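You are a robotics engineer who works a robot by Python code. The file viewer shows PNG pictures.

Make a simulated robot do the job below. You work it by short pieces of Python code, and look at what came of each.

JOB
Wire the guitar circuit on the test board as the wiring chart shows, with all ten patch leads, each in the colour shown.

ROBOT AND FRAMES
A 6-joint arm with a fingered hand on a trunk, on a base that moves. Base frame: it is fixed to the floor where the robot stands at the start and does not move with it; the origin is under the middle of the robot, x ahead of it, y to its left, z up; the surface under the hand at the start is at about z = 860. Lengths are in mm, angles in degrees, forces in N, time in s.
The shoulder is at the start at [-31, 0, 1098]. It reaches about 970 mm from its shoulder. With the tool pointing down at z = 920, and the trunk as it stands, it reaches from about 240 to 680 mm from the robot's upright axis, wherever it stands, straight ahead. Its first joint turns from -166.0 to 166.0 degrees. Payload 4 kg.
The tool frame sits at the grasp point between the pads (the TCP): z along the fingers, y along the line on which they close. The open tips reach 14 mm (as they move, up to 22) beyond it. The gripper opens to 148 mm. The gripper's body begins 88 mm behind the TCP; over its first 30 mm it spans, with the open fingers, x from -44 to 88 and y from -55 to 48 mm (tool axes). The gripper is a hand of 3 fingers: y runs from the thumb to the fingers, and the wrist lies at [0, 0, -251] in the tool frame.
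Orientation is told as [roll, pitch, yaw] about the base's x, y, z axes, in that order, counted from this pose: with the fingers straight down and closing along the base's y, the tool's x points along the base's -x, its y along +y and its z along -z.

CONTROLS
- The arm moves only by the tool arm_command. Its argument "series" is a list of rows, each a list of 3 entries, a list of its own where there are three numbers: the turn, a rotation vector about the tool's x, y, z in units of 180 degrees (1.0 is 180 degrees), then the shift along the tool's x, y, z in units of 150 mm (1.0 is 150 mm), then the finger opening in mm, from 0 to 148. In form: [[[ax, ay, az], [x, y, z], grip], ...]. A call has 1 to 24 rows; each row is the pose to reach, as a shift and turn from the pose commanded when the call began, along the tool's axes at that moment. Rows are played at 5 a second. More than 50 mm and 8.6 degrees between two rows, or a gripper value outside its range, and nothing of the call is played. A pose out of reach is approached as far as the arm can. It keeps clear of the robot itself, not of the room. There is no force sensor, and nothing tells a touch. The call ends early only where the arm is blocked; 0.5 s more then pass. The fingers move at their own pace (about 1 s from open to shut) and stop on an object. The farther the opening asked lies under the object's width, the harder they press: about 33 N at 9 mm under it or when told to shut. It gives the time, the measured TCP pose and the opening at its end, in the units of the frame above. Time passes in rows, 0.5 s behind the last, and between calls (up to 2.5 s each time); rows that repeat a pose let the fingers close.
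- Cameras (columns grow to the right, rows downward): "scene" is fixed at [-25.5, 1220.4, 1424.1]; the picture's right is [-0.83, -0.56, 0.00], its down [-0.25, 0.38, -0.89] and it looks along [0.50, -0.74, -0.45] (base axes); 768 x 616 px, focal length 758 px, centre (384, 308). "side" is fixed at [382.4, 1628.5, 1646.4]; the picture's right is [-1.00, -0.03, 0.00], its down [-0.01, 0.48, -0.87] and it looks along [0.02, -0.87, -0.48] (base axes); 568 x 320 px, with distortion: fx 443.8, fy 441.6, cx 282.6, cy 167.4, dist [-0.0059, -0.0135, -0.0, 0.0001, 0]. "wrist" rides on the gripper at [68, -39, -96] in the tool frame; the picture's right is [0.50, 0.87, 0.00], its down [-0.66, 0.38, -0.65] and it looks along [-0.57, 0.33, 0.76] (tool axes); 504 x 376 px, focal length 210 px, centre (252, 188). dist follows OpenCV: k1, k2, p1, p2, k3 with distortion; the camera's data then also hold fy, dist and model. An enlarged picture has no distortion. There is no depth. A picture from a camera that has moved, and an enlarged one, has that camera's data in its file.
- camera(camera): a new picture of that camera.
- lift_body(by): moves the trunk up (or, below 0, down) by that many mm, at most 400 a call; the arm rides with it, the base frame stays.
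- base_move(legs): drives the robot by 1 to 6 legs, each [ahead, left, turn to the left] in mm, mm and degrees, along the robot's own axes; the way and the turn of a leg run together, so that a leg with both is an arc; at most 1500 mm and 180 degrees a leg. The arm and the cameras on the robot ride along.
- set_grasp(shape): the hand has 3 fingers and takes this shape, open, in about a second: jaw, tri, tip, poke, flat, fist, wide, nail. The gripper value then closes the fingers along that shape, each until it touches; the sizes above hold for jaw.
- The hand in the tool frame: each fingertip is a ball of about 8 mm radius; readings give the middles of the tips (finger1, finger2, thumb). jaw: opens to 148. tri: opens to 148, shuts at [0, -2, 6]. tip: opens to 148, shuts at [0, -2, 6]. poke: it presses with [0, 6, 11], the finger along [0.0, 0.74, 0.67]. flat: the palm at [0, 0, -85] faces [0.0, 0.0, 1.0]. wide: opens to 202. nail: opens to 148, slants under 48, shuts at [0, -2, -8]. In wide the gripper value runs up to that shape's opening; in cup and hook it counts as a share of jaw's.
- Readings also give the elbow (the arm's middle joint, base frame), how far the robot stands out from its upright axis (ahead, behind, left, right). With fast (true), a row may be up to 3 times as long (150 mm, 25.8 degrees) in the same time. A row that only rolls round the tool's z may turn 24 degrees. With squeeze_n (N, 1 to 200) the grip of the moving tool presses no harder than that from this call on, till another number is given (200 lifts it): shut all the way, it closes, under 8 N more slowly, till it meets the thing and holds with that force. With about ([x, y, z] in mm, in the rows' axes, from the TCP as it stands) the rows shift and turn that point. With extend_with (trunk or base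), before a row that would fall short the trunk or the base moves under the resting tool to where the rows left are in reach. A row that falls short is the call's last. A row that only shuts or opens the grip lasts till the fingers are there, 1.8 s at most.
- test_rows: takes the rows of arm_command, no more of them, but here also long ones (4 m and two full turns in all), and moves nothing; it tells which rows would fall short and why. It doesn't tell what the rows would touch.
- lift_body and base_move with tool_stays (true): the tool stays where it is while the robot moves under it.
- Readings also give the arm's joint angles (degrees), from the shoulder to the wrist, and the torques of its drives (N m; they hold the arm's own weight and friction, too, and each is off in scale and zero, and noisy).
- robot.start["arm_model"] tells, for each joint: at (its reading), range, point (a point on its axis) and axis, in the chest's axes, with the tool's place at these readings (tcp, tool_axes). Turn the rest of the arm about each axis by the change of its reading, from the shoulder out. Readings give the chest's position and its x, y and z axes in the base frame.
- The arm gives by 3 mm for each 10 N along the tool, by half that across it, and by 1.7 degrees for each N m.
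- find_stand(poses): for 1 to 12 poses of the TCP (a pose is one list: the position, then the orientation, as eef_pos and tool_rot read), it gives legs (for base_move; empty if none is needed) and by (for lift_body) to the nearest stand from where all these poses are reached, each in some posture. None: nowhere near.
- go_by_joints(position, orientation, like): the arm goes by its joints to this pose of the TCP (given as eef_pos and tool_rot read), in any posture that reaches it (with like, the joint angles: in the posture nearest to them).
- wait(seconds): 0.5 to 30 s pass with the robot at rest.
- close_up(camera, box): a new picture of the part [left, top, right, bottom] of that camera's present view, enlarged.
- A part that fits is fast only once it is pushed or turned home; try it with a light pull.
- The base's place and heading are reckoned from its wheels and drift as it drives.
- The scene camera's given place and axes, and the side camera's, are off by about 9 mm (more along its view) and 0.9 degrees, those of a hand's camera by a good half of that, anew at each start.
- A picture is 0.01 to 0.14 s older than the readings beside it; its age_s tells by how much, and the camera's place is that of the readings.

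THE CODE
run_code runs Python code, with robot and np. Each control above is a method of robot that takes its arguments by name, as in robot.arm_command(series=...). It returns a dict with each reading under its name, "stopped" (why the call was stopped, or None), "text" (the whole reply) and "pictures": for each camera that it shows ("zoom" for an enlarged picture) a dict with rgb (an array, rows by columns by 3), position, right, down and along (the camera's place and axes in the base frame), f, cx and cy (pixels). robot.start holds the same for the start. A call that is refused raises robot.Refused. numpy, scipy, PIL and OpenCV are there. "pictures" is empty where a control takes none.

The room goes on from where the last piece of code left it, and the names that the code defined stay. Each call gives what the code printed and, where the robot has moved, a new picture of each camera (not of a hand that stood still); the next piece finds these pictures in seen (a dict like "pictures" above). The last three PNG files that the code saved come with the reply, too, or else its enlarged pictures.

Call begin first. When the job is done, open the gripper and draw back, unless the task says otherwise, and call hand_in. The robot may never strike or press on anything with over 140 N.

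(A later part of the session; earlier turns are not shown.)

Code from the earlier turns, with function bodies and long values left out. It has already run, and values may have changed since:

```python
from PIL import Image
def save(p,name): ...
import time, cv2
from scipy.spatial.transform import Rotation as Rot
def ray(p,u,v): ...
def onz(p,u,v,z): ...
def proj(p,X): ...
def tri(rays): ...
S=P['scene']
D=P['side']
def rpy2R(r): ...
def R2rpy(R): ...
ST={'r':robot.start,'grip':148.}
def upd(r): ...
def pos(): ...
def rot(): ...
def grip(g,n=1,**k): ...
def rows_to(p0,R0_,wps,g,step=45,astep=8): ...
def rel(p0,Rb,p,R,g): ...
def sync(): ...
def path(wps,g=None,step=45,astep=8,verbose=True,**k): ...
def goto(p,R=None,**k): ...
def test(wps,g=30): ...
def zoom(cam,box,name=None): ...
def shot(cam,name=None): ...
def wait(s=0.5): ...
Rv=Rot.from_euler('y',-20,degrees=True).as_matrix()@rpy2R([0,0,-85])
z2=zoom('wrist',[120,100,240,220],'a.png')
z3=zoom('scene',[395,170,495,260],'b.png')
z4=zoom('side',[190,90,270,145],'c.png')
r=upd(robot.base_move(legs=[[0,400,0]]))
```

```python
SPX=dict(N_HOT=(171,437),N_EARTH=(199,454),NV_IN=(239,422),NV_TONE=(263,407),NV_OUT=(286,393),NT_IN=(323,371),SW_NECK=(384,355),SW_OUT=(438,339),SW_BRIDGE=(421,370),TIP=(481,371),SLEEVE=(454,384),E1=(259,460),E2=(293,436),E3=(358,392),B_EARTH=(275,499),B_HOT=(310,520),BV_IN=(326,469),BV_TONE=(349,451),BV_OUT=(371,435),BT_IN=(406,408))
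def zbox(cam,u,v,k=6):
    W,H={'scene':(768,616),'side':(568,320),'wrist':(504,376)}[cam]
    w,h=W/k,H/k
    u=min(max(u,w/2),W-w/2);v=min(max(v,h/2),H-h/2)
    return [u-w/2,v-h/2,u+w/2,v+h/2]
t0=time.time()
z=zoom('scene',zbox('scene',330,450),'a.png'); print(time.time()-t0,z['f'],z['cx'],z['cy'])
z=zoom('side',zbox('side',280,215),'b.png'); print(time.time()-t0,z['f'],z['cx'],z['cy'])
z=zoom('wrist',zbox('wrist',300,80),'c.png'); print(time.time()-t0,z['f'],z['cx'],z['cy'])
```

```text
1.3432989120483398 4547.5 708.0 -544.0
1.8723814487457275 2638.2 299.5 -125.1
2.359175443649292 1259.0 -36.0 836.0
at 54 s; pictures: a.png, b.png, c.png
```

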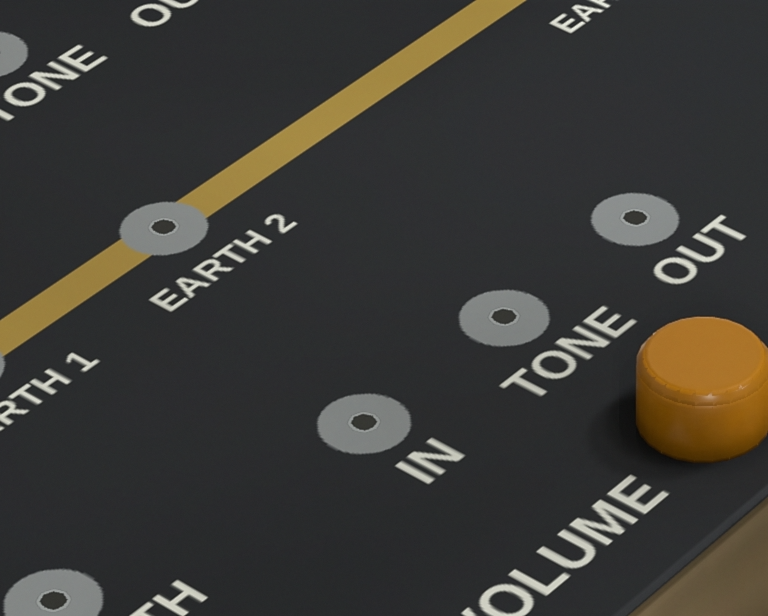

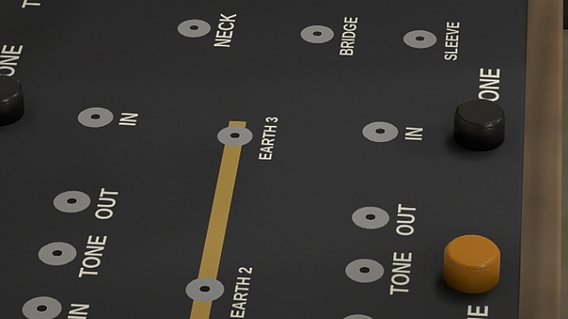

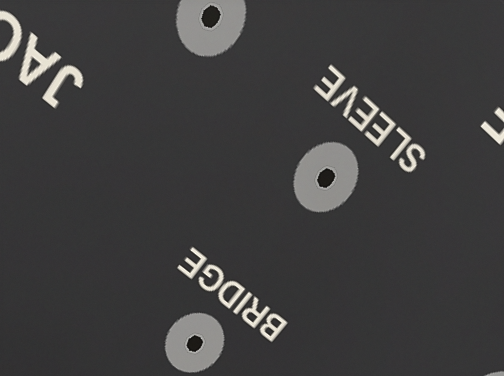

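```python
from scipy import ndimage as ndi
def find_rings(z):
    im=z['rgb'].astype(float); g=im.mean(2); sat=im.max(2)-im.min(2)
    m=(g>88)&(sat<22)&(g<215)
    m=ndi.binary_opening(m,iterations=1)
    lab,n=ndi.label(m); out=[]
    H,W=g.shape
    for i,sl in enumerate(ndi.find_objects(lab)):
        if sl[0].start==0 or sl[1].start==0 or sl[0].stop==H or sl[1].stop==W: continue
        mm=lab[sl]==i+1
        if mm.sum()<120: continue
        f=ndi.binary_fill_holes(mm); hole=f&~mm
        fr=hole.sum()/f.sum()
        if not 0.025<fr<0.16: continue
        cs,_=cv2.findContours(f.astype(np.uint8),cv2.RETR_EXTERNAL,cv2.CHAIN_APPROX_NONE)
        (ex,ey),(a,b),an=cv2.fitEllipse(cs[0])
        if abs(f.sum()/(np.pi*(a+1)*(b+1)/4)-1)>0.06: continue
        yy,xx=np.nonzero(f); hy,hx=np.nonzero(hole)
        if np.hypot(xx.mean()-hx.mean(),yy.mean()-hy.mean())>0.1*max(a,b): continue
        out.append(dict(ring=np.array([xx.mean()+sl[1].start+.5,yy.mean()+sl[0].start+.5]),hole=np.array([hx.mean()+sl[1].start+.5,hy.mean()+sl[0].start+.5]),a=max(a,b)))
    return out
def nrm(z,uv): return np.array([(uv[0]-z['cx'])/z['f'],(uv[1]-z['cy'])/z.get('fy',z['f'])])
SOCK={k:onz(S,*v,903) for k,v in SPX.items()}
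OBS=[]
def observe(cam,names,full,k=6,tol=12,tag=None,pf=None):
    todo=list(names);n=0
    while todo:
        nm=todo[0]; u,v=(pf or proj)(full,SOCK[nm])
        H,W=full['rgb'].shape[:2]
        if not(5<u<W-5 and 5<v<H-5): todo.pop(0); continue
        z=zoom(cam,zbox(cam,u,v,k)); got=[]
        for d in find_rings(z):
            X=onz(z,*d['ring'],903) if pf is None else conz(z,*d['ring'],ZB)
            ds={q:np.linalg.norm((X-SOCK[q])[:2]) for q in SOCK}; q=min(ds,key=ds.get)
            if ds[q]<tol and q in todo:
                OBS.append(dict(cam=cam,name=q,ring=nrm(z,d['ring']),hole=nrm(z,d['hole']),a=d['a']/z['f'],tp=z['tp'],tR=z['tR'],tag=tag,cp=z['position'],cR=np.stack([z['right'],z['down'],z['along']],1)));got.append((q,X));n+=1
        for q,X in got:
            if q in todo: todo.remove(q)
        if nm in todo: todo.remove(nm)
    return n
print(observe('scene',SPX,S,k=5))
print([o['name'] for o in OBS])
print(observe('side',SPX,D,k=5,tol=22))
for o in OBS[20:]:
    d=o['cR']@np.r_[o['ring'],1]; X=o['cp']+d*(903-o['cp'][2])/d[2]; print(o['name'],X-SOCK[o['name']],end='; ')
```

```text
20
['NV_IN', 'N_HOT', 'N_EARTH', 'NT_IN', 'NV_OUT', 'NV_TONE', 'E2', 'E1', 'SW_OUT', 'SW_NECK', 'SW_BRIDGE', 'E3', 'BT_IN', 'TIP', 'SLEEVE', 'BV_IN', 'B_EARTH', 'B_HOT', 'BV_OUT', 'BV_TONE']
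15
NV_TONE [ -0.8 -15.5   0. ]; E2 [ -2.7 -15.4   0. ]; NV_IN [ -0.7 -13.7   0. ]; E1 [ -2.  -13.6   0. ]; N_HOT [ 0.4 -9.7  0. ]; N_EARTH [ -1.  -10.8   0. ]; NT_IN [  1.5 -21.4   0. ]; NV_OUT [ -0.2 -17.1   0. ]; BV_OUT [ -4.6 -20.8   0. ]; BV_TONE [ -5.5 -18.    0. ]; BV_IN [ -5.1 -16.3   0. ]; TIP [10.4 16.8  0. ]; E3 [ -1.8 -21.9   0. ]; B_EARTH [ -4.3 -12.1   0. ]; B_HOT [ -6.4 -13.    0. ];
at 54 s; pictures: 082_zoom.png, 083_zoom.png, 084_zoom.png
```

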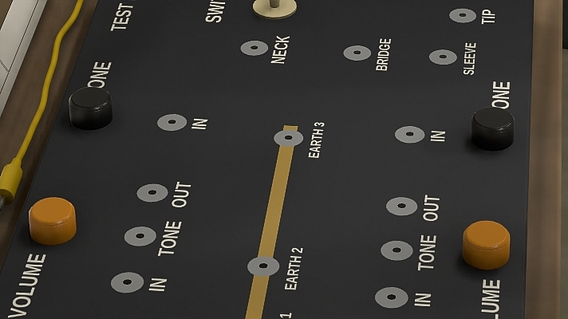

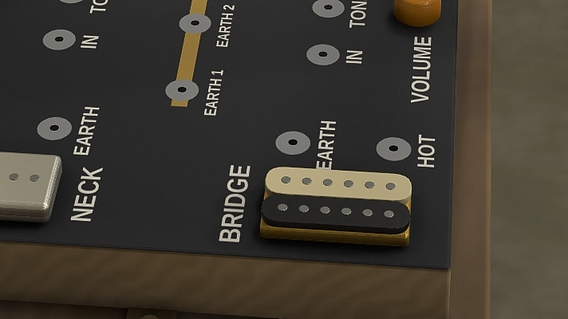

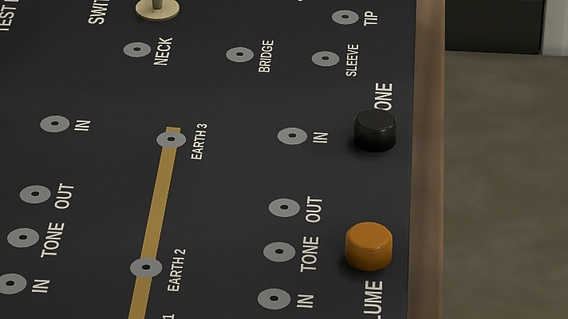

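```python
OBS=[o for o in OBS if not(o['cam']=='side' and o['name']=='TIP')]
poses=[([420,480,1080],[0,0,0]),([420,640,1060],[0,0,0]),([440,700,1060],[0,0,-70]),([450,560,1040],[0,0,-70]),([480,600,1060],[0,20,60]),([460,520,1040],[0,0,90]),([450,620,1050],[0,0,150])]
print(test(poses[:4])['text'])
for i,(p,r_) in enumerate(poses[:4]):
    goto(p,r_); wait(); w=shot('wrist')
    n=observe('wrist',SPX,w,k=3,tol=16,tag=i); print(i,n,pos(),ST['r']['joint angles'])
    for o in OBS[-n:][:3]:
        d=o['cR']@np.r_[o['ring'],1]; X=o['cp']+d*(903-o['cp'][2])/d[2]; print(o['name'],X-SOCK[o['name']],end='; ')
    print()
save(w,'a.png')
```

```text
every row is in reach
fingertips at the last pose, as now bent (base frame): [[464.0, 642.0, 1034.0], [512.0, 509.0, 1034.0], [373.0, 533.0, 1034.0]]
at [ 420.4  482.9 1078. ] [0.  0.  0.2] err [ 0.4  2.9 -2. ] 0.2 gap 147.5
0 16 [ 420.7  482.9 1078.1] [-11.5, 6.8, 0.0, 101.0, -1.8, 63.6, -77.3]
E2 [ 1.1 -5.7  0. ]; NV_OUT [ 0.7 -4.7  0. ]; E1 [ 1.8 -6.2  0. ]; 
at [ 420.9  645.2 1059.5] [0.  0.  0.2] err [ 0.9  5.2 -0.5] 0.2 gap 147.5
1 14 [ 421.   645.2 1059.4] [-30.6, 16.9, 0.0, 90.5, -4.8, 65.1, -57.2]
NV_OUT [0.6 0.4 0. ]; E1 [ 2.2 -1.3  0. ]; NV_TONE [0.3 0.1 0. ]; 
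at [ 438.7  702.3 1059.2] [ -0.1  -0.1 -70.1] err [-1.3  2.3 -0.8] 0.17 gap 147.5
2 15 [ 438.6  701.8 1059.2] [-34.9, 24.1, 0.0, 79.4, -5.5, 69.3, 17.3]
E1 [ 1.4 -5.9  0. ]; N_EARTH [ 0.1 -4.6  0. ]; N_HOT [-0.3 -3.5  0. ]; 
at [ 448.5  560.5 1041.9] [  0.1   0.1 -69.9] err [-1.5  0.5  1.9] 0.17 gap 147.5
3 10 [ 448.5  561.  1041.9] [-20.1, 15.7, 0.0, 94.4, -3.5, 61.5, 2.3]
NV_IN [-1.4 -9.1  0. ]; NV_TONE [-1.3 -8.9  0. ]; NV_OUT [-0.6 -8.6  0. ];
at 62 s; pictures: scene, wrist, side, a.png
```

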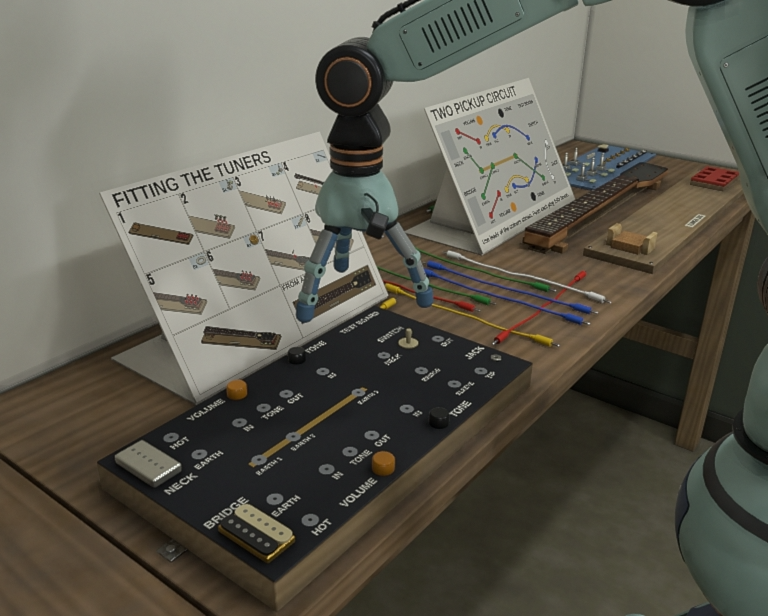

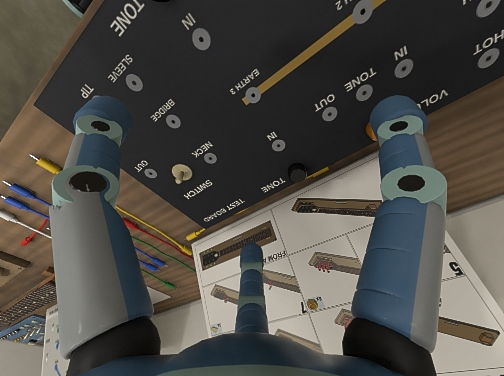

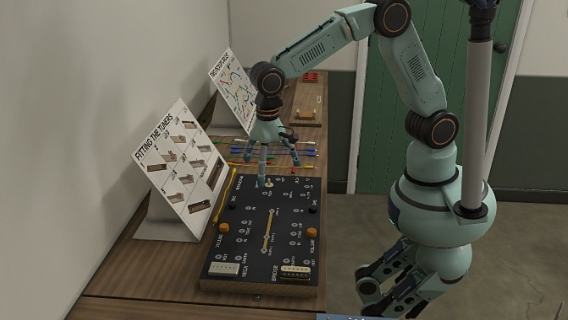

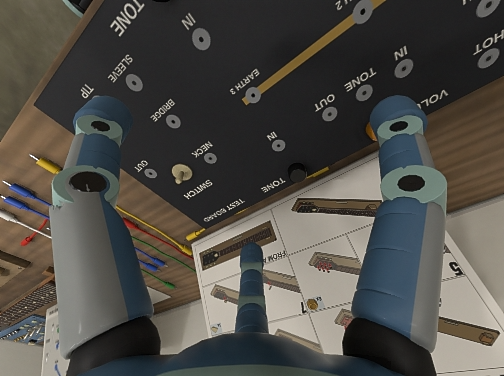

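```python
def Rax(ax,d): return Rot.from_euler(ax,d,degrees=True).as_matrix()
poses=[([470,640,1050],rpy2R([0,0,-135])),([480,600,1050],rpy2R([0,0,-180])),([460,560,1050],Rax('x',25)@rpy2R([0,0,-180])),([470,640,1040],Rax('x',-25)@rpy2R([0,0,-100])),([440,620,1040],Rax('y',25)@rpy2R([0,0,-30])),([430,560,1040],Rax('y',15)@rpy2R([0,0,50])),([400,480,1000],rpy2R([0,0,0]))]
print(test(poses)['text'])
for i,(p,r_) in enumerate(poses):
    goto(p,r_); wait(); w=shot('wrist')
    n=observe('wrist',SPX,w,k=3,tol=16,tag=i+4); print(i,n,pos(),ST['r']['joint angles'])
save(w,'a.png')
```

```text
every row is in reach
fingertips at the last pose, as now bent (base frame): [[329.0, 522.0, 994.0], [471.0, 522.0, 994.0], [400.0, 399.0, 994.0]]
at [ 469.6  642.2 1049.3] [   0.3    0.1 -135.3] err [-0.4  2.2 -0.7] 0.44 gap 147.5
0 12 [ 469.7  641.9 1049.3] [-27.7, 23.2, 0.0, 81.6, -4.7, 67.2, 75.1]
at [ 480.9  600.5 1049.5] [ -0.1   0.2 179.8] err [ 0.9  0.5 -0.5] 0.3 gap 147.5
1 15 [ 480.9  600.7 1049.6] [-23.0, 21.8, 0.0, 83.5, -3.8, 66.4, 115.1]
at [ 458.6  561.5 1051.9] [ -24.9    0.2 -180. ] err [-1.4  1.5  1.9] 0.22 gap 147.5
2 14 [ 458.5  561.7 1051.7] [-7.2, 14.2, 0.0, 98.9, 28.1, 57.8, 82.7]
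at [ 470.3  643.6 1040. ] [   4.6  -24.9 -101. ] err [0.3 3.6 0. ] 0.31 gap 147.5
3 8 [ 470.4  643.2 1039.9] [-36.5, 35.0, 0.0, 67.9, -25.0, 86.7, 52.8]
at [ 439.3  622.6 1040.3] [-12.9  21.4 -32.6] err [-0.7  2.6  0.3] 0.29 gap 147.5
4 17 [ 439.4  622.6 1040.1] [-22.2, 34.6, 0.0, 66.6, 6.4, 93.5, -37.3]
at [ 430.3  562.4 1039.6] [11.7  9.5 51.1] err [ 0.3  2.4 -0.4] 0.17 gap 147.5
5 17 [ 430.2  562.3 1039.7] [-18.3, 22.7, 0.0, 84.8, 2.2, 78.2, -121.6]
at [ 399.9  481.6 1001.2] [0.1 0.  0. ] err [-0.1  1.6  1.2] 0.1 gap 147.5
6 14 [ 400.   481.8 1001.3] [-11.7, 9.2, 0.0, 111.6, -2.3, 50.7, -76.4]
at 80 s; pictures: scene, wrist, side, a.png
```

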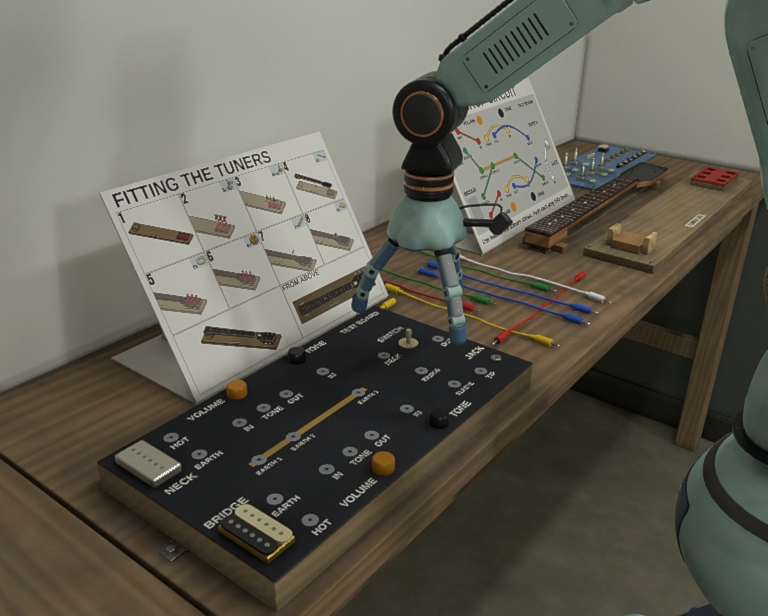

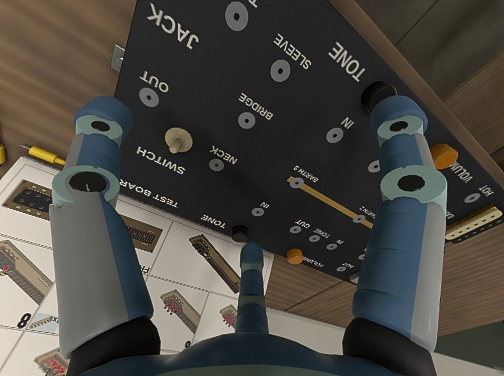

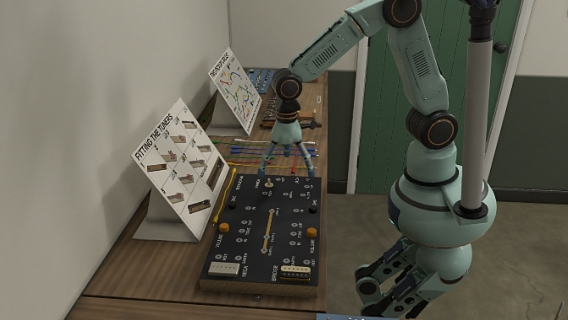

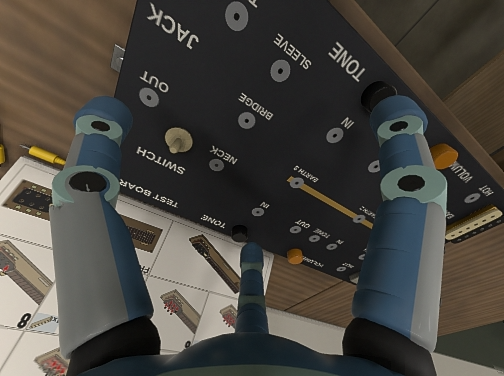

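```python
from scipy.optimize import least_squares
np.set_printoptions(precision=2,suppress=True,linewidth=170)
names=list(SPX)
def ortho(M):
    U,_,Vt=np.linalg.svd(M);return U@Vt
wo=[o for o in OBS if o['cam']=='wrist']
Wp0=np.mean([o['tR'].T@(o['cp']-o['tp']) for o in wo],0); WR0=ortho(np.mean([o['tR'].T@o['cR'] for o in wo],0))
print(Wp0,np.std([o['tR'].T@(o['cp']-o['tp']) for o in wo],0))
F0={c:(np.array([o for o in OBS if o['cam']==c][0]['cp']),ortho([o for o in OBS if o['cam']==c][0]['cR'])) for c in('scene','side')}
tags=sorted({o['tag'] for o in wo})
def rv(v): return Rot.from_rotvec(np.radians(v)).as_matrix()
def unpack(x):
    so={n:np.r_[x[2*i:2*i+2],x[40]] for i,n in enumerate(names)}
    C={'wrist':(Wp0+x[41:44],WR0@rv(x[44:47])),'scene':(F0['scene'][0]+x[47:50],F0['scene'][1]@rv(x[50:53])),'side':(F0['side'][0]+x[53:56],F0['side'][1]@rv(x[56:59]))}
    return so,C,x[59:62],x[62:].reshape(-1,6)
def res(x,key='ring',raw=False):
    so,C,fs,dv=unpack(x);r=[]
    dR=[rv(d[3:]) for d in dv]
    for o in OBS:
        p,R=C[o['cam']]
        if o['cam']=='wrist':
            k=tags.index(o['tag']);tR=dR[k]@o['tR'];p=o['tp']+dv[k,:3]+tR@p;R=tR@R
        X=R.T@(so[o['name']]-p)
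        s=1+fs[['wrist','scene','side'].index(o['cam'])]/100
        r.append((X[:2]/X[2]*s-o[key])*X[2]/0.15)
    if raw: return np.array(r)*0.15
    return np.r_[np.ravel(r),(dv/np.array([.5,.5,.5,.1,.1,.1])).ravel(),fs/0.3,x[41:44]/5,x[47:50]/15,x[53:56]/15]
x0=np.r_[np.ravel([SOCK[n][:2] for n in names]),903,np.zeros(21+6*len(tags))]
sol=least_squares(res,x0,loss='soft_l1')
so,C,fs,dv=unpack(sol.x)
rr=res(sol.x,raw=True);print('rms',rr.std(0),np.abs(rr).max())
print(sol.x[40],sol.x[41:47],sol.x[47:53],sol.x[53:59],fs);print(dv)
for n in names: print(n,so[n])
```

```text
[ 67.22 -38.84 -96.22] [1.11 1.21 0.41]
rms [0.04 0.03] 0.4132161443470988
899.8718451066981 [ 5.12 -2.85 -3.75  0.45 -0.01 -0.01] [-10.78  11.26  12.42  -0.08   0.16  -0.72] [  1.66  -5.84 -14.21  -0.14   0.11   0.1 ] [-0.13 -0.09  0.03]
[[ 0.56 -0.01 -0.15  0.    0.04  0.01]
 [ 0.03 -0.08  0.   -0.    0.03 -0.  ]
 [ 0.26  0.2   0.14 -0.02  0.06  0.02]
 [ 0.11  0.21  0.16 -0.07  0.02  0.04]
 [-0.47  0.53  0.23 -0.    0.01 -0.12]
 [-1.11  0.11  0.01  0.04  0.03 -0.08]
 [ 0.32 -0.27 -1.62 -0.02 -0.02 -0.01]
 [-0.06 -0.23 -0.37 -0.02  0.07  0.04]
 [ 0.02 -0.04  0.34  0.   -0.03  0.01]
 [-0.15 -0.5  -0.03  0.03  0.08  0.01]
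 [-0.02  0.06  0.19  0.12  0.04 -0.02]]
N_HOT [563.96 771.35 899.87]
N_EARTH [514.17 774.65 899.87]
NV_IN [519.47 704.31 899.87]
NV_TONE [516.79 664.52 899.87]
NV_OUT [514.14 624.83 899.87]
NT_IN [509.48 555.28 899.87]
SW_NECK [466.04 473.17 899.87]
SW_OUT [428.42 388.72 899.87]
SW_BRIDGE [402.37 477.44 899.87]
TIP [336.34 431.97 899.87]
SLEEVE [349.64 480.96 899.87]
E1 [452.16 743.8  899.87]
E2 [448.5  689.08 899.87]
E3 [440.52 569.76 899.87]
B_EARTH [394.88 782.59 899.87]
B_HOT [345.08 786.   899.87]
BV_IN [380.23 713.63 899.87]
BV_TONE [377.57 673.81 899.87]
BV_OUT [374.91 634.14 899.87]
BT_IN [370.27 564.58 899.87]
at 80 s; pictures: none, as the robot has not moved
```

```python
for k in tags:
    oo=[o for o in wo if o['tag']==k]
    o=oo[0]
    true_p=o['tp']+dv[k,:3]+rv(dv[k,3:])@o['tR']@C['wrist'][0]; true_R=rv(dv[k,3:])@o['tR']@C['wrist'][1]
    print(k,o['tR'].T@(o['cp']-o['tp']),np.std([q['cp'] for q in oo],0),'true in camdata frame',o['cR'].T@(true_p-o['cp']),np.degrees(Rot.from_matrix(ortho(o['cR']).T@true_R).as_rotvec()),'cam vs tool',np.degrees(Rot.from_matrix(WR0.T@o['tR'].T@ortho(o['cR'])).as_rotvec()))
print(pos(),ST['r']['tool_rot'])
for i in range(3):
    r=robot.camera(camera='wrist'); print(r.get('eef_pos'),r['pictures']['wrist']['position'],list(r.keys()))
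```

```text
0 [ 65.44 -40.6  -95.67] [0. 0. 0.] true in camdata frame [ 2.18 -1.8  -7.08] [ 0.33 -0.07  0.01] cam vs tool [ 0.15  0.08 -0.01]
1 [ 65.84 -38.8  -95.97] [0. 0. 0.] true in camdata frame [ 0.64 -2.71 -7.67] [ 0.36  0.02 -0.11] cam vs tool [ 0.11 -0.02  0.11]
2 [ 67.69 -37.86 -96.95] [0. 0. 0.] true in camdata frame [-0.6  -2.31 -6.24] [ 0.43 -0.08 -0.02] cam vs tool [ 0.05  0.04 -0.03]
3 [ 67.79 -39.01 -96.47] [0. 0. 0.] true in camdata frame [ 0.24 -1.71 -6.27] [ 0.54  0.03 -0.  ] cam vs tool [-0.13 -0.06 -0.08]
4 [ 68.97 -39.05 -96.72] [0. 0. 0.] true in camdata frame [-1.01 -1.24 -5.67] [ 0.46 -0.1   0.02] cam vs tool [-0.01  0.01  0.06]
5 [ 67.1  -36.52 -95.93] [0. 0. 0.] true in camdata frame [-2.33 -2.07 -7.13] [0.46 0.04 0.08] cam vs tool [-0.02 -0.15 -0.06]
6 [ 67.97 -37.71 -96.68] [0. 0. 0.] true in camdata frame [-0.34 -2.94 -5.12] [0.52 0.03 0.13] cam vs tool [-0.06 -0.02 -0.12]
7 [ 68.09 -38.91 -96.  ] [0. 0. 0.] true in camdata frame [-0.37 -1.51 -5.99] [ 0.41 -0.    0.02] cam vs tool [ 0.04 -0.01 -0.11]
8 [ 66.54 -38.53 -96.4 ] [0. 0. 0.] true in camdata frame [ 0.11 -2.6  -7.36] [0.56 0.04 0.03] cam vs tool [-0.13 -0.05 -0.05]
9 [ 68.59 -39.63 -95.88] [0. 0. 0.] true in camdata frame [-0.03 -1.04 -6.18] [ 0.43 -0.02 -0.06] cam vs tool [0.01 0.09 0.09]
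10 [ 66.31 -40.64 -95.91] [0. 0. 0.] true in camdata frame [ 1.99 -1.62 -6.97] [ 0.46 -0.   -0.04] cam vs tool [-0.03  0.07  0.13]
[ 400.   481.8 1001.3] [-0.1, 0.1, 0.2]
None [ 334.   441.1 1097.4] ['stopped', 'text', 'taken', 'pictures']
None [ 334.   441.1 1097.4] ['stopped', 'text', 'taken', 'pictures']
None [ 334.   441.1 1097.4] ['stopped', 'text', 'taken', 'pictures']
at 80 s; pictures: none, as the robot has not moved
```

```python
SOCK=so; ZB=sol.x[40]; CAM=dict(C); FS=dict(zip(['wrist','scene','side'],1+fs/100))
def cal(z):
    if z.get('caled'): return z
    p,R=CAM[z['cam']]
    if z['cam']=='wrist': p=z['tp']+z['tR']@p;R=z['tR']@R
    q=dict(z);q.update(position=p,right=R[:,0],down=R[:,1],along=R[:,2],f=z['f']*FS[z['cam']],fy=z.get('fy',z['f'])*FS[z['cam']],caled=True)
    return q
def cproj(z,X): return proj(cal(z),X)
def conz(z,u,v,h): return onz(cal(z),u,v,h)
def cray(z,u,v): return ray(cal(z),u,v)
S=dict(S,cam='scene');D=dict(D,cam='side');WF=shot('wrist')
def full(cam):
    return {'scene':S,'side':D}[cam] if cam!='wrist' else dict(WF,tp=pos(),tR=rot())
def look(cam,X,k=6,name=None):
    u,v=cproj(full(cam),X)
    return cal(zoom(cam,zbox(cam,u,v,k),name))
from PIL import ImageDraw
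def gridded(z,step=50):
    im=Image.fromarray(z['rgb']).convert('RGB');d=ImageDraw.Draw(im);W,H=im.size
    for u in range(0,W,step): d.line([u,0,u,6],fill=(255,255,0));d.text((u+2,6),str(u),fill=(255,255,0))
    for v in range(0,H,step): d.line([0,v,6,v],fill=(255,255,0));d.text((8,v),str(v),fill=(255,255,0))
    return im
def mosaic(ims,name,cols=2):
    ims=[Image.fromarray(i['rgb']) if isinstance(i,dict) else i for i in ims]
    w=max(i.size[0] for i in ims);h=max(i.size[1] for i in ims);rows=(len(ims)+cols-1)//cols
    M=Image.new('RGB',(w*min(cols,len(ims)),h*rows))
    for k,i in enumerate(ims): M.paste(i,((k%cols)*w,(k//cols)*h))
    M.save(name)
p=np.array([400,680,1080.]); d=p-CAM['scene'][0]; d/=np.linalg.norm(d)
zz=np.array([0,0,-1.]);zz-=d*(zz@d);zz/=np.linalg.norm(zz); xx=-d; Rf=np.stack([xx,np.cross(zz,xx),zz],1)
print(R2rpy(Rf),test([(p,Rf)])['text'])
goto([400,560,1080]);goto(p,Rf)
def toolgrid(z):
    im=Image.fromarray(z['rgb']);dd=ImageDraw.Draw(im)
    for y in range(-70,71,10):
        for zt in range(-90,31,10):
            u,v=cproj(z,pos()+rot()@[0,y,zt]);dd.ellipse([u-1,v-1,u+1,v+1],fill=(255,0,0) if y==0 or zt==0 else (255,255,0))
    for t in ST['r']['fingertips']:
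        u,v=cproj(z,pos()+rot()@t);rr=8*z['f']/765;dd.ellipse([u-rr,v-rr,u+rr,v+rr],outline=(0,255,0))
    return im
ims=[]
for g in [60,30,13]:
    grip(g,6);wait();z=look('scene',pos()+rot()@[0,0,-30],5);ims.append(toolgrid(z));print(g,ST['r']['fingertips'])
upd(robot.set_grasp(shape='nail'));grip(30,8);wait();z=look('scene',pos()+rot()@[0,0,-30],5);ims.append(toolgrid(z));print(ST['r']['fingertips'])
mosaic(ims,'a.png')
```

```text
[  0.    26.88 -51.66] every row is in reach
fingertips at the last pose, as now bent (base frame): [[391.0, 759.0, 1107.0], [470.0, 659.0, 1043.0], [334.0, 633.0, 1075.0]]
at [ 399.1  561.6 1082. ] [-0.2  0.   0.2] err [-0.9  1.6  2. ] 0.28 gap 147.5
at [ 399.1  681.5 1078.5] [ -0.4  27.1 -51.7] err [-0.9  1.5 -1.5] 0.44 gap 147.5
60 [[32.4, 18.8, 5.0], [-32.1, 19.6, 5.8], [0.5, -38.1, 5.3]]
30 [[19.2, 11.7, 5.9], [-20.0, 12.2, 5.8], [-0.1, -23.1, 5.4]]
13 [[13.1, 6.6, 5.9], [-11.4, 7.5, 6.3], [-0.7, -14.0, 6.1]]
[[19.1, 12.4, -8.1], [-20.0, 11.6, -8.1], [-0.3, -23.1, -7.8]]
at 97 s; pictures: scene, wrist, side, a.png
```

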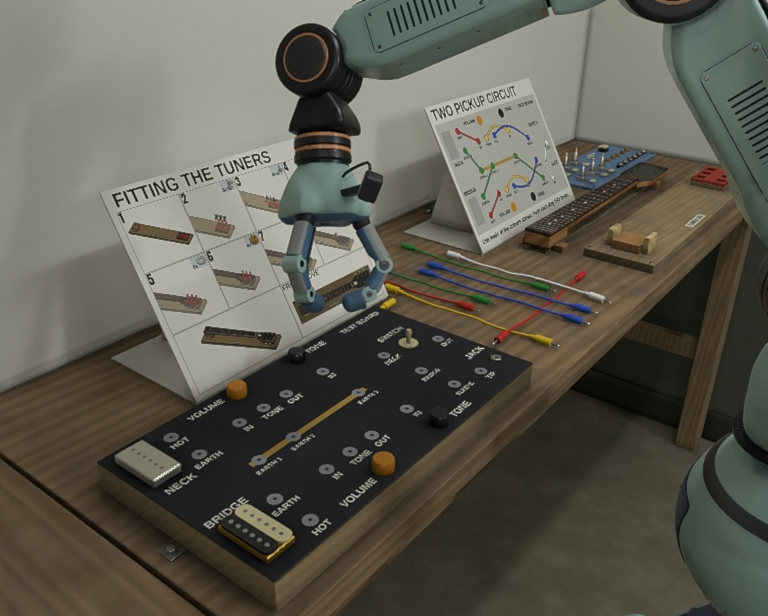

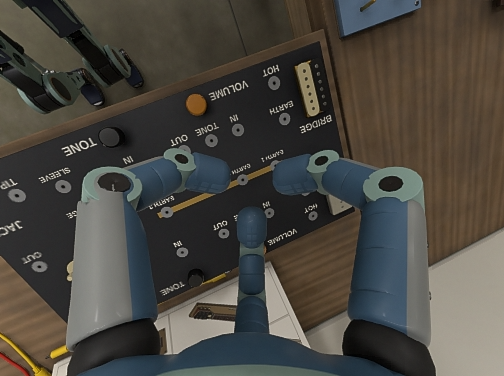

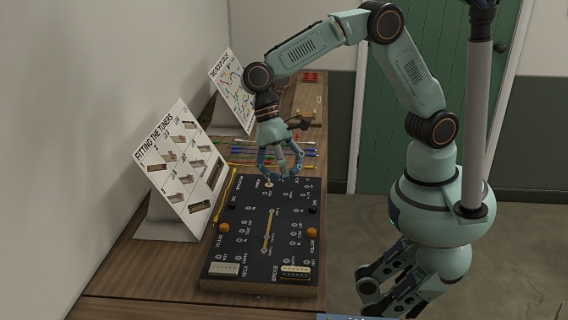

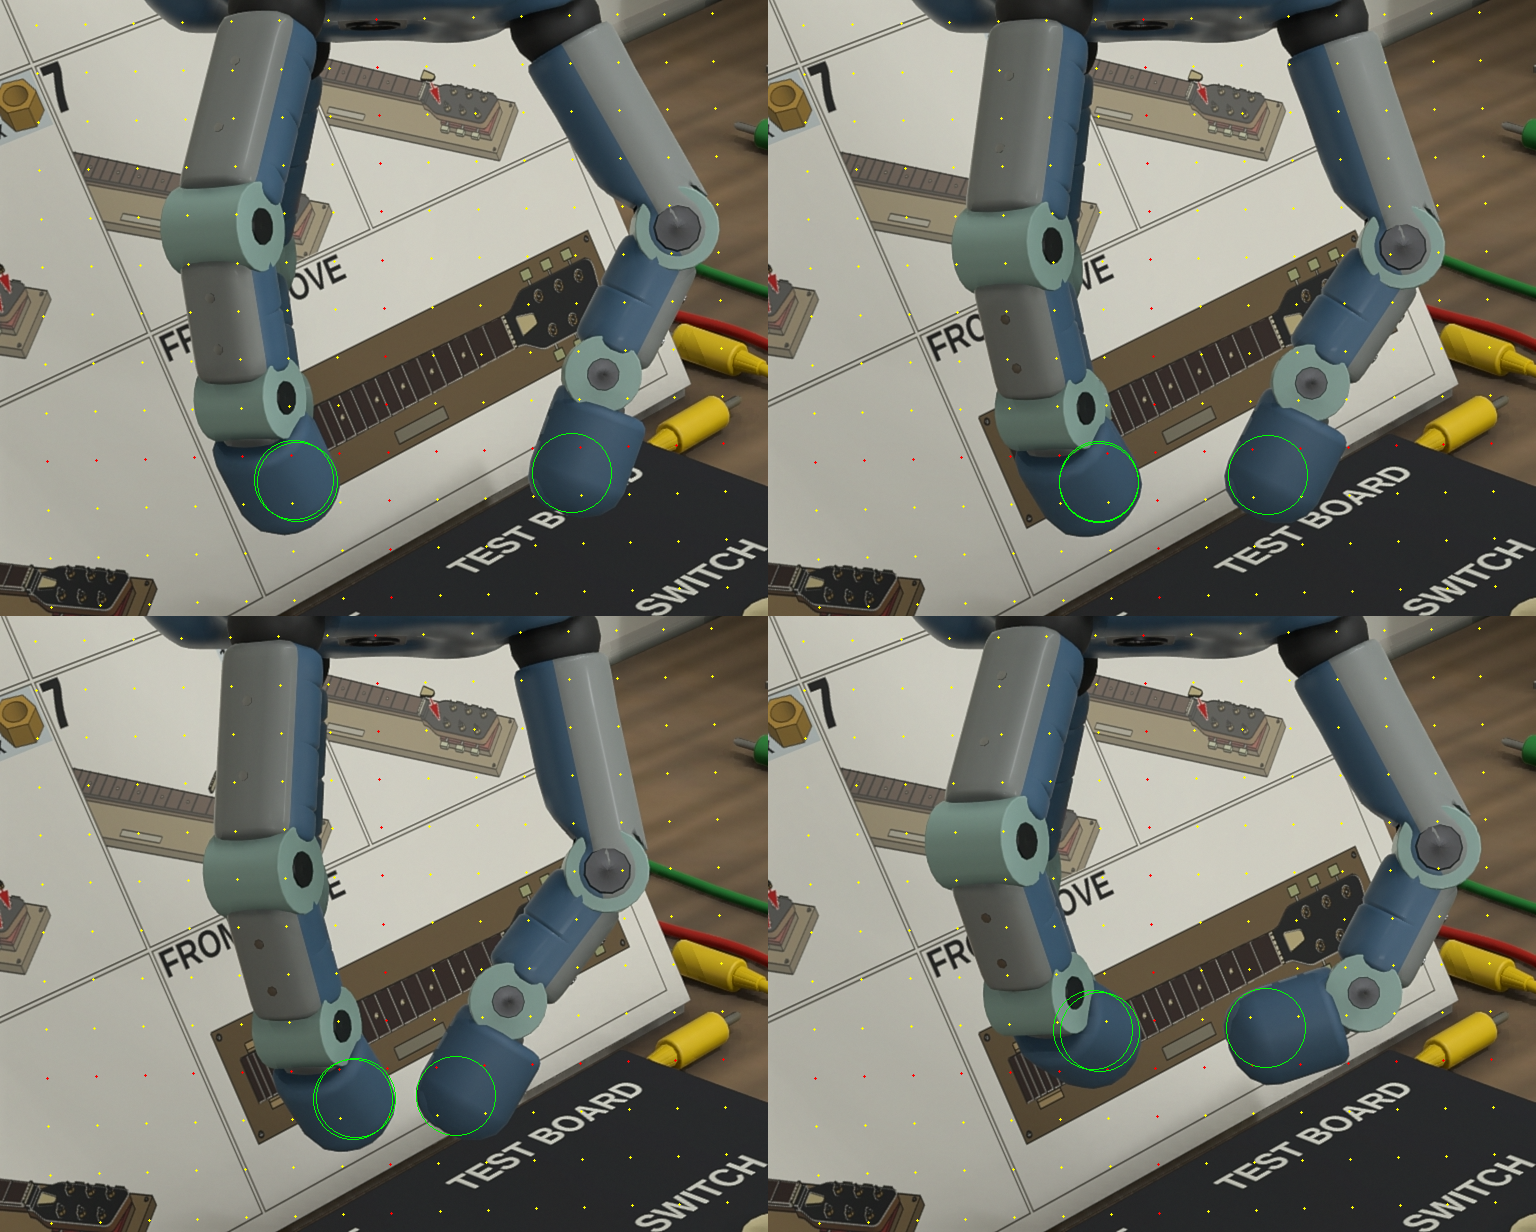

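```python
upd(robot.set_grasp(shape='jaw')); ST['grip']=148
path([([400,560,1080],[0,0,0]),([380,200,1080],[0,0,0]),([370,230,960],[0,0,-30])]); wait()
za=look('wrist',[335,232,866],4); zb=look('scene',[335,232,866],6); zc=look('side',[335,232,866],6)
mosaic([gridded(za),gridded(zb),gridded(zc)],'a.png')
```

```text
at [368.1 231.  961. ] [ -0.1   0.  -30.1] err [-1.9  1.   1. ] 0.14 gap 148.0
at 103 s; pictures: scene, wrist, side, a.png
```

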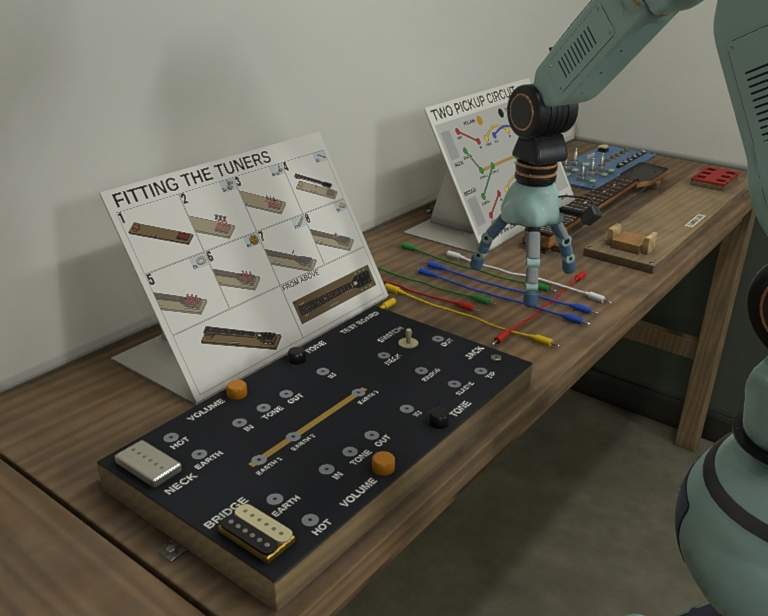

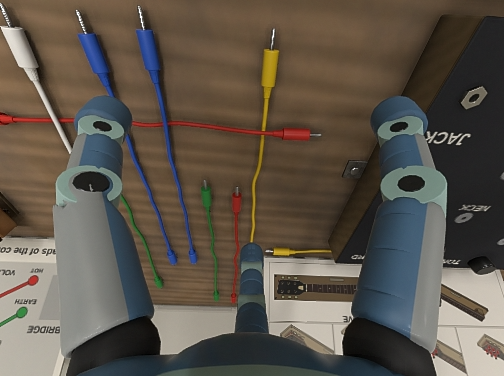

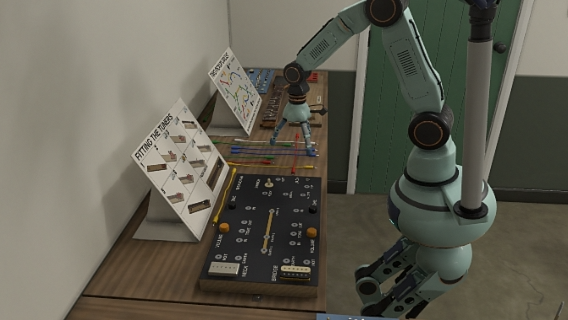

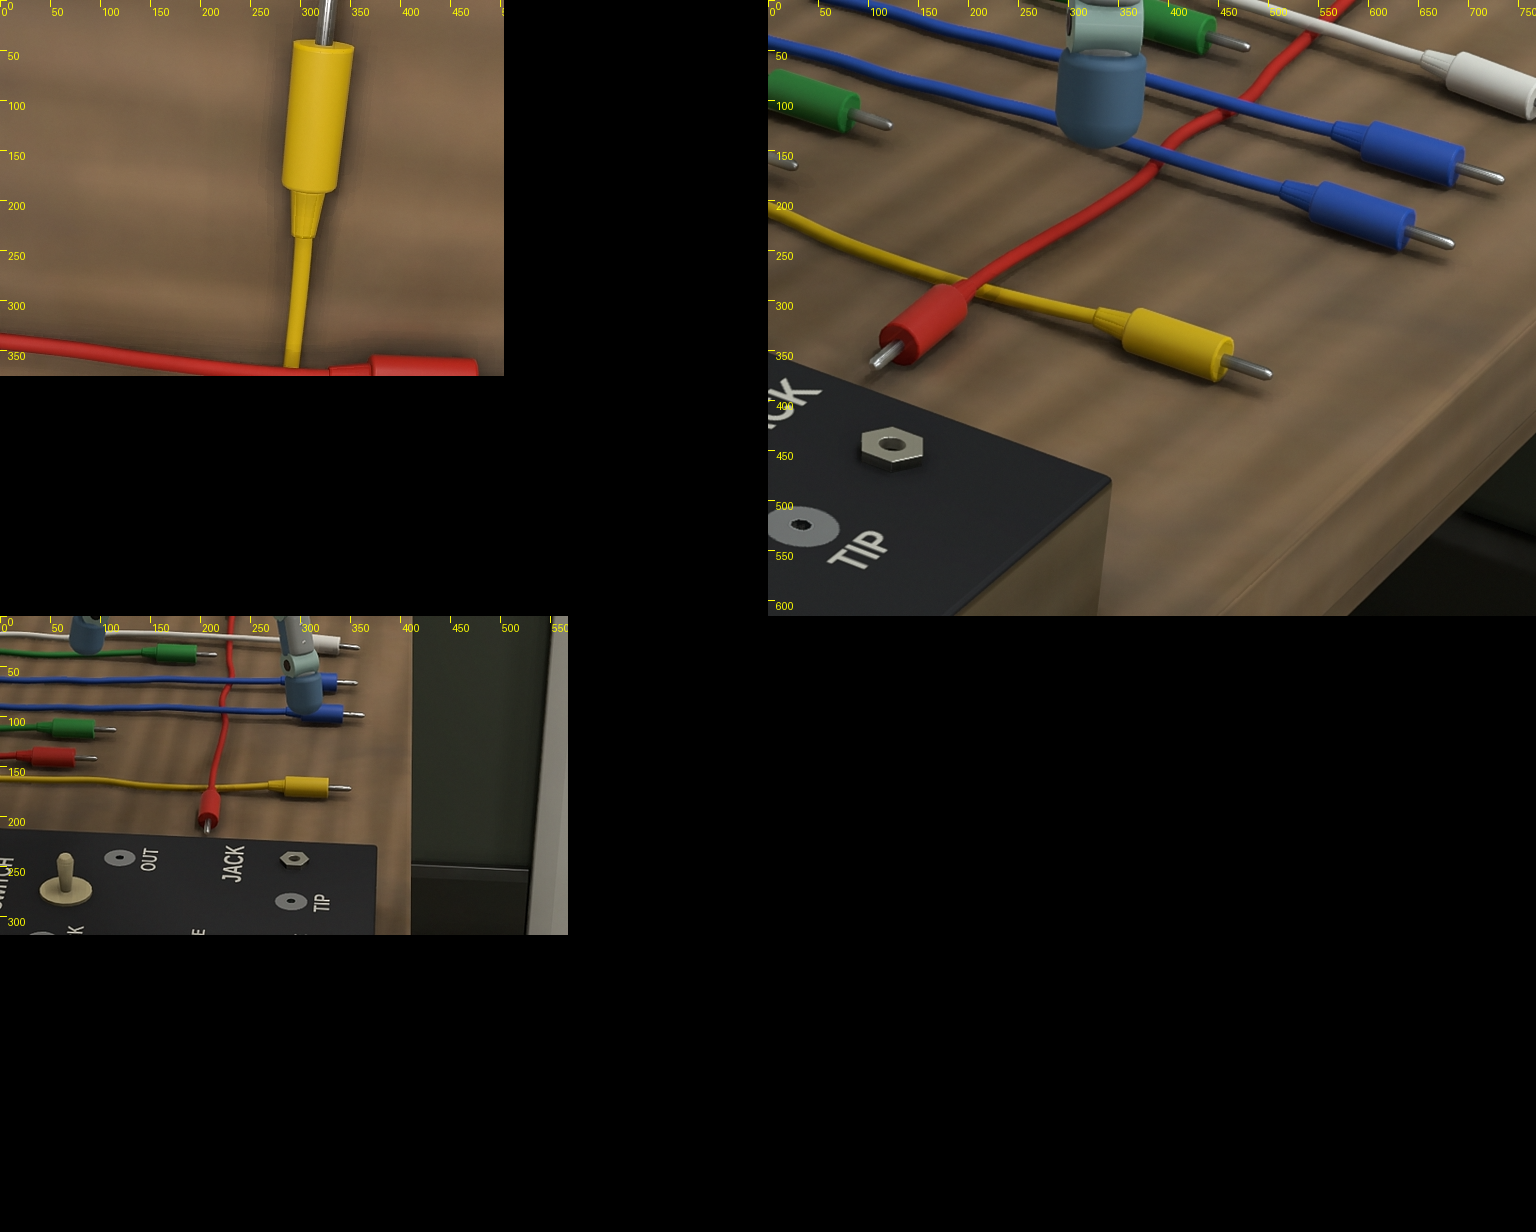

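```python
za=look('wrist',[338,232,866],3.5)
za=cal(zoom('wrist',zbox('wrist',270,65,4)))
def cprob(rgb,col):
    im=cv2.GaussianBlur(rgb.astype(np.float32),(0,0),0.7);R_,G,B=im[...,0],im[...,1],im[...,2];s=R_+G+B+25
    if col=='yellow': v=((np.minimum(R_,G*1.25)-B)/s-0.26)/0.07
    if col=='red': v=((R_-np.maximum(G,B))/s-0.24)/0.1
    if col=='green': v=((G-np.maximum(R_,B))/s-0.10)/0.07
    if col=='blue': v=((B-np.maximum(R_,G))/s-0.165)/0.05
    if col=='white': v=np.minimum((np.minimum(np.minimum(R_,G),B)-95)/30,(0.045-(im.max(2)-im.min(2))/s)/0.015)
    return np.clip(0.5+v/2,0,1)
DIM=dict(Lb=26.,Rb=6.,Lp=14.,Rp=2.,Lr=10.)
def basis(a):
    t=np.eye(3)[np.argmin(np.abs(a))];u=np.cross(a,t);u/=np.linalg.norm(u);return u,np.cross(a,u)
def sil(z,F,a,dm=None):
    # silhouette points (3D), outward directions (3D), kind
    dm=dm or DIM;Lb,Rb,Lp,Rp=dm['Lb'],dm['Rb'],dm['Lp'],dm['Rp']
    w=z['position']-(F-a*Lb/2);ca=w@a/np.linalg.norm(w);wp=w-a*(w@a);dist=np.linalg.norm(wp);wp/=dist;n=np.cross(a,wp)
    P_=[];N=[];K=[]
    def rad(r,sg): c=r/dist;return c*wp+sg*np.sqrt(1-c*c)*n
    for s in np.linspace(-Lb+1.5,-1.5,14):
        for sg in(1,-1): e=rad(Rb,sg);P_.append(F+a*s+Rb*e);N.append(e);K.append(0)
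    for s,sg in((0,1),(-Lb,-1)):
        facing=(z['position']-(F+a*s))@a*sg>0
        for t in np.radians([-66,-58,-50,-42,42,50,58,66]+([-30,-15,0,15,30] if not facing and abs(ca)>0.3 and s==0 else [])):
            e=(-wp if facing else wp)*np.cos(t)+n*np.sin(t);tg=np.cross(a,e)
            X=F+a*s+Rb*e;vd=X-z['position'];o=np.cross(tg,vd);o/=np.linalg.norm(o)
            if o@(e*0.5+a*sg)<0:o=-o
            P_.append(X-0.25*o);N.append(o);K.append(1)
    s0=1.0 if ca>0 else 1.5+Rb*abs(ca)/np.sqrt(1-ca*ca)
    if s0<Lp-3:
        for s in np.linspace(s0,Lp-2.5,8):
            for sg in(1,-1): e=rad(Rp,sg);P_.append(F+a*s+Rp*e);N.append(e);K.append(2)
    if s0<Lp:
        vd=F+a*(Lp-Rp)-z['position'];vd/=np.linalg.norm(vd);ap=a-vd*(a@vd);ap/=np.linalg.norm(ap)
        for t in np.radians([-30,-15,0,15,30]):
            e=ap*np.cos(t)+n*np.sin(t);P_.append(F+a*(Lp-Rp)+Rp*e);N.append(e);K.append(3)
    return np.array(P_),np.array(N),np.array(K)
def drawplug(z,F,a,im=None,dm=None,col=(0,255,255)):
    im=im or Image.fromarray(z['rgb']);d=ImageDraw.Draw(im);X,N,K=sil(z,F,a,dm)
    for u,v in proj(z,X): d.ellipse([u-1.3,v-1.3,u+.3,v+.3],fill=col)
    return im
def sample(img,uv): return ndi.map_coordinates(img,[uv[...,1]-.5,uv[...,0]-.5],order=1,mode='nearest')
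def match(z,F,a,col,rng,dm=None,occ=None,usepin=True):
    key='pr'+col
    if key not in z: z[key]=cprob(z['rgb'],col)
    if 'fl' not in z: z['fl']=cv2.GaussianBlur(z['rgb'].astype(np.float32),(0,0),0.7)
    X,N,K=sil(z,F,a,dm);uv=proj(z,X);n2=proj(z,X+N*0.1)-uv;sc=np.linalg.norm(n2,axis=1)*10;n2/=np.linalg.norm(n2,axis=1)[:,None]
    H,W=z['rgb'].shape[:2];ts=np.linspace(-rng,rng,int(rng*20)+1);out=[]
    vis=np.ones(len(X),bool) if occ is None else occ(z,X)
    for i in range(len(X)):
        if not vis[i] or not(3<uv[i,0]<W-3 and 3<uv[i,1]<H-3): continue
        h=max(0.25,1.2/sc[i])
        A=uv[i]+np.outer(ts-h,n2[i])*sc[i];B=uv[i]+np.outer(ts+h,n2[i])*sc[i]
        if K[i]<2: g=sample(z[key],A)-sample(z[key],B);thr=0.4
        elif usepin and rng<=1.3:
            ca=np.stack([sample(z['fl'][...,c],A) for c in range(3)],1);cb=np.stack([sample(z['fl'][...,c],B) for c in range(3)],1)
            bg=np.array([sample(z['fl'][...,c],uv[i:i+1]+n2[i]*sc[i]*(rng+h))[0] for c in range(3)])
            g=(np.minimum(np.linalg.norm(ca-bg,axis=1),45)-np.minimum(np.linalg.norm(cb-bg,axis=1),45))/45;thr=0.4
        else: continue
        j=np.argmax(g-0.08*np.abs(ts)/rng)
        if g[j]<thr or j in(0,len(ts)-1): continue
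        lo=hi=j
        while lo>0 and g[lo-1]>0.7*g[j]: lo-=1
        while hi<len(ts)-1 and g[hi+1]>0.7*g[j]: hi+=1
        t=np.average(ts[lo:hi+1],weights=g[lo:hi+1])
        out.append((i,uv[i]+n2[i]*sc[i]*t,n2[i]/sc[i],K[i],X[i]))
    return out
def fitplug(zs,F,a,col,rngs=(4,3,2,1.2,0.8,0.6),occ=None,prior=None,usepin=True,verbose=True):
    F=np.array(F,float);a=np.array(a,float)/np.linalg.norm(a)
    for rng in rngs:
        u,v=basis(a);ms=[match(z,F,a,col,rng,None,occ,usepin) for z in zs];c=F-a*10
        def pose(x):
            Rr=rv(u*x[3]+v*x[4]);return Rr,c+x[:3]
        def f(x):
            Rr,cc=pose(x);r=[x[:3]*0.02,x[3:]*0.005]
            for z,m in zip(zs,ms):
                if m:
                    X=(np.array([q[4] for q in m])-c)@Rr.T+cc
                    r.append(((proj(z,X)-np.array([q[1] for q in m]))*np.array([q[2] for q in m])).sum(1)*z.get('w',1))
            if prior: r.append(prior(cc+Rr@a*10,Rr@a))
            return np.concatenate(r)
        s=least_squares(f,np.zeros(5),loss='cauchy',f_scale=max(0.15,rng/4))
        Rr,cc=pose(s.x);a=Rr@a;F=cc+a*10
    info=dict(n=[[sum(q[3]==k for q in m) for k in range(4)] for m in ms],rms=float(np.sqrt(np.mean(s.fun[5:]**2))) if len(s.fun)>5 else 9)
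    if verbose: print('fit F',F,'a',a.round(3),str(info['n']).replace('np.int64',''),round(info['rms'],2))
    return F,a,info
tip=tri([ray(zb,504,376),ray(zc,351,173)]);rear=tri([ray(zb,362,325),ray(zc,285,170)]);print(tip,rear)
a=tip[0]-rear[0];print(np.linalg.norm(a));a[2]=0;a/=np.linalg.norm(a)
F,a,_=fitplug([za,zb,zc],rear[0]+a*26,a,'yellow')
for z in(za,zb,zc):
    m=match(z,F,a,'yellow',1.2)
    print([ (k,np.round(np.median([(q[1]-proj(z,q[4]))@q[2] for q in m if q[3]==k] or [9]),2)) for k in range(4)])
mosaic([drawplug(za,F,a),drawplug(zb,F,a).crop((250,200,754,576))],'a.png')
```

```text
(array([295.4 , 247.99, 866.09]), [np.float64(0.044527040321459425), np.float64(0.04452704032124761)]) (array([334.71, 247.42, 867.66]), [np.float64(0.33739937680580984), np.float64(0.3373993768058028)])
39.3423791274246
fit F [309.05 246.8  865.91] a [-0.99  0.1   0.03] [[(25), (15), (7), (1)], [(28), (16), (12), (5)], [(28), (12), (16), (4)]] 0.21
[(0, np.float64(0.1)), (1, np.float64(0.19)), (2, np.float64(-0.06)), (3, np.float64(-0.01))]
[(0, np.float64(0.05)), (1, np.float64(0.15)), (2, np.float64(-0.25)), (3, np.float64(-0.24))]
[(0, np.float64(0.29)), (1, np.float64(0.22)), (2, np.float64(-0.21)), (3, np.float64(0.01))]
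at 103 s; pictures: a.png
```

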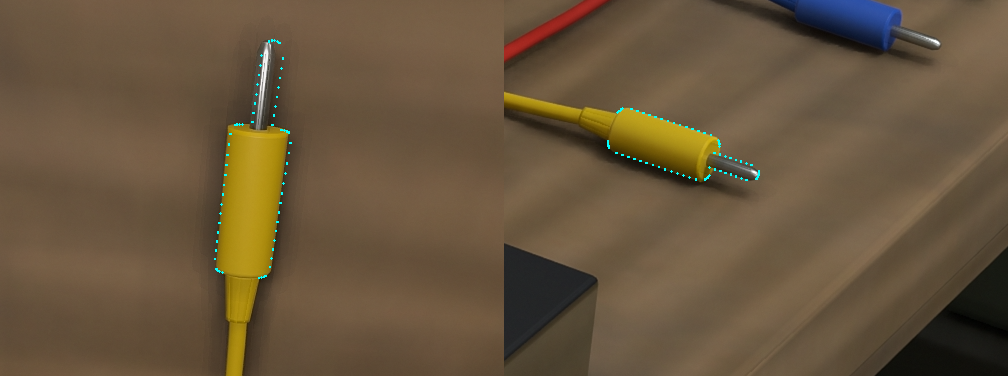

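```python
def showm(z,F,a,col,rng=1.2,occ=None,up=2,half=30):
    m=match(z,F,a,col,rng,None,occ)
    c=proj(z,F-a*6);r=int(half*z['f']/((F-z['position'])@z['along']));box=(int(c[0]-r),int(c[1]-r),int(c[0]+r),int(c[1]+r));k=360/(2*r)
    out=[]
    for src in (z['rgb'],(np.dstack([z['pr'+col]]*3)*255).astype(np.uint8)):
        im=Image.fromarray(src).crop(box).resize((360,360),Image.BICUBIC);d=ImageDraw.Draw(im)
        for u,v in (proj(z,sil(z,F,a)[0])-box[:2])*k: d.ellipse([u-1,v-1,u+1,v+1],fill=(0,255,255))
        for q in m:
            u,v=(q[1]-box[:2])*k;d.ellipse([u-1,v-1,u+1,v+1],fill=(255,0,255))
        out.append(im)
    return out
mosaic(sum([showm(z,F,a,'yellow') for z in(za,zb,zc)],[]),'a.png',cols=4)
print(za['rgb'][200,210:300:3].tolist())
```

```text
[[83, 68, 51], [81, 65, 50], [76, 61, 46], [71, 58, 43], [132, 106, 33], [151, 121, 12], [162, 131, 11], [167, 136, 14], [171, 140, 18], [176, 144, 24], [179, 147, 27], [180, 148, 28], [182, 151, 31], [185, 151, 32], [184, 151, 30], [183, 151, 28], [183, 150, 24], [181, 149, 22], [177, 146, 18], [174, 141, 15], [169, 138, 13], [161, 130, 9], [154, 123, 15], [126, 102, 44], [66, 53, 39], [74, 58, 43], [83, 66, 49], [92, 74, 54], [95, 75, 56], [99, 79, 58]]
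at 103 s; pictures: a.png
```

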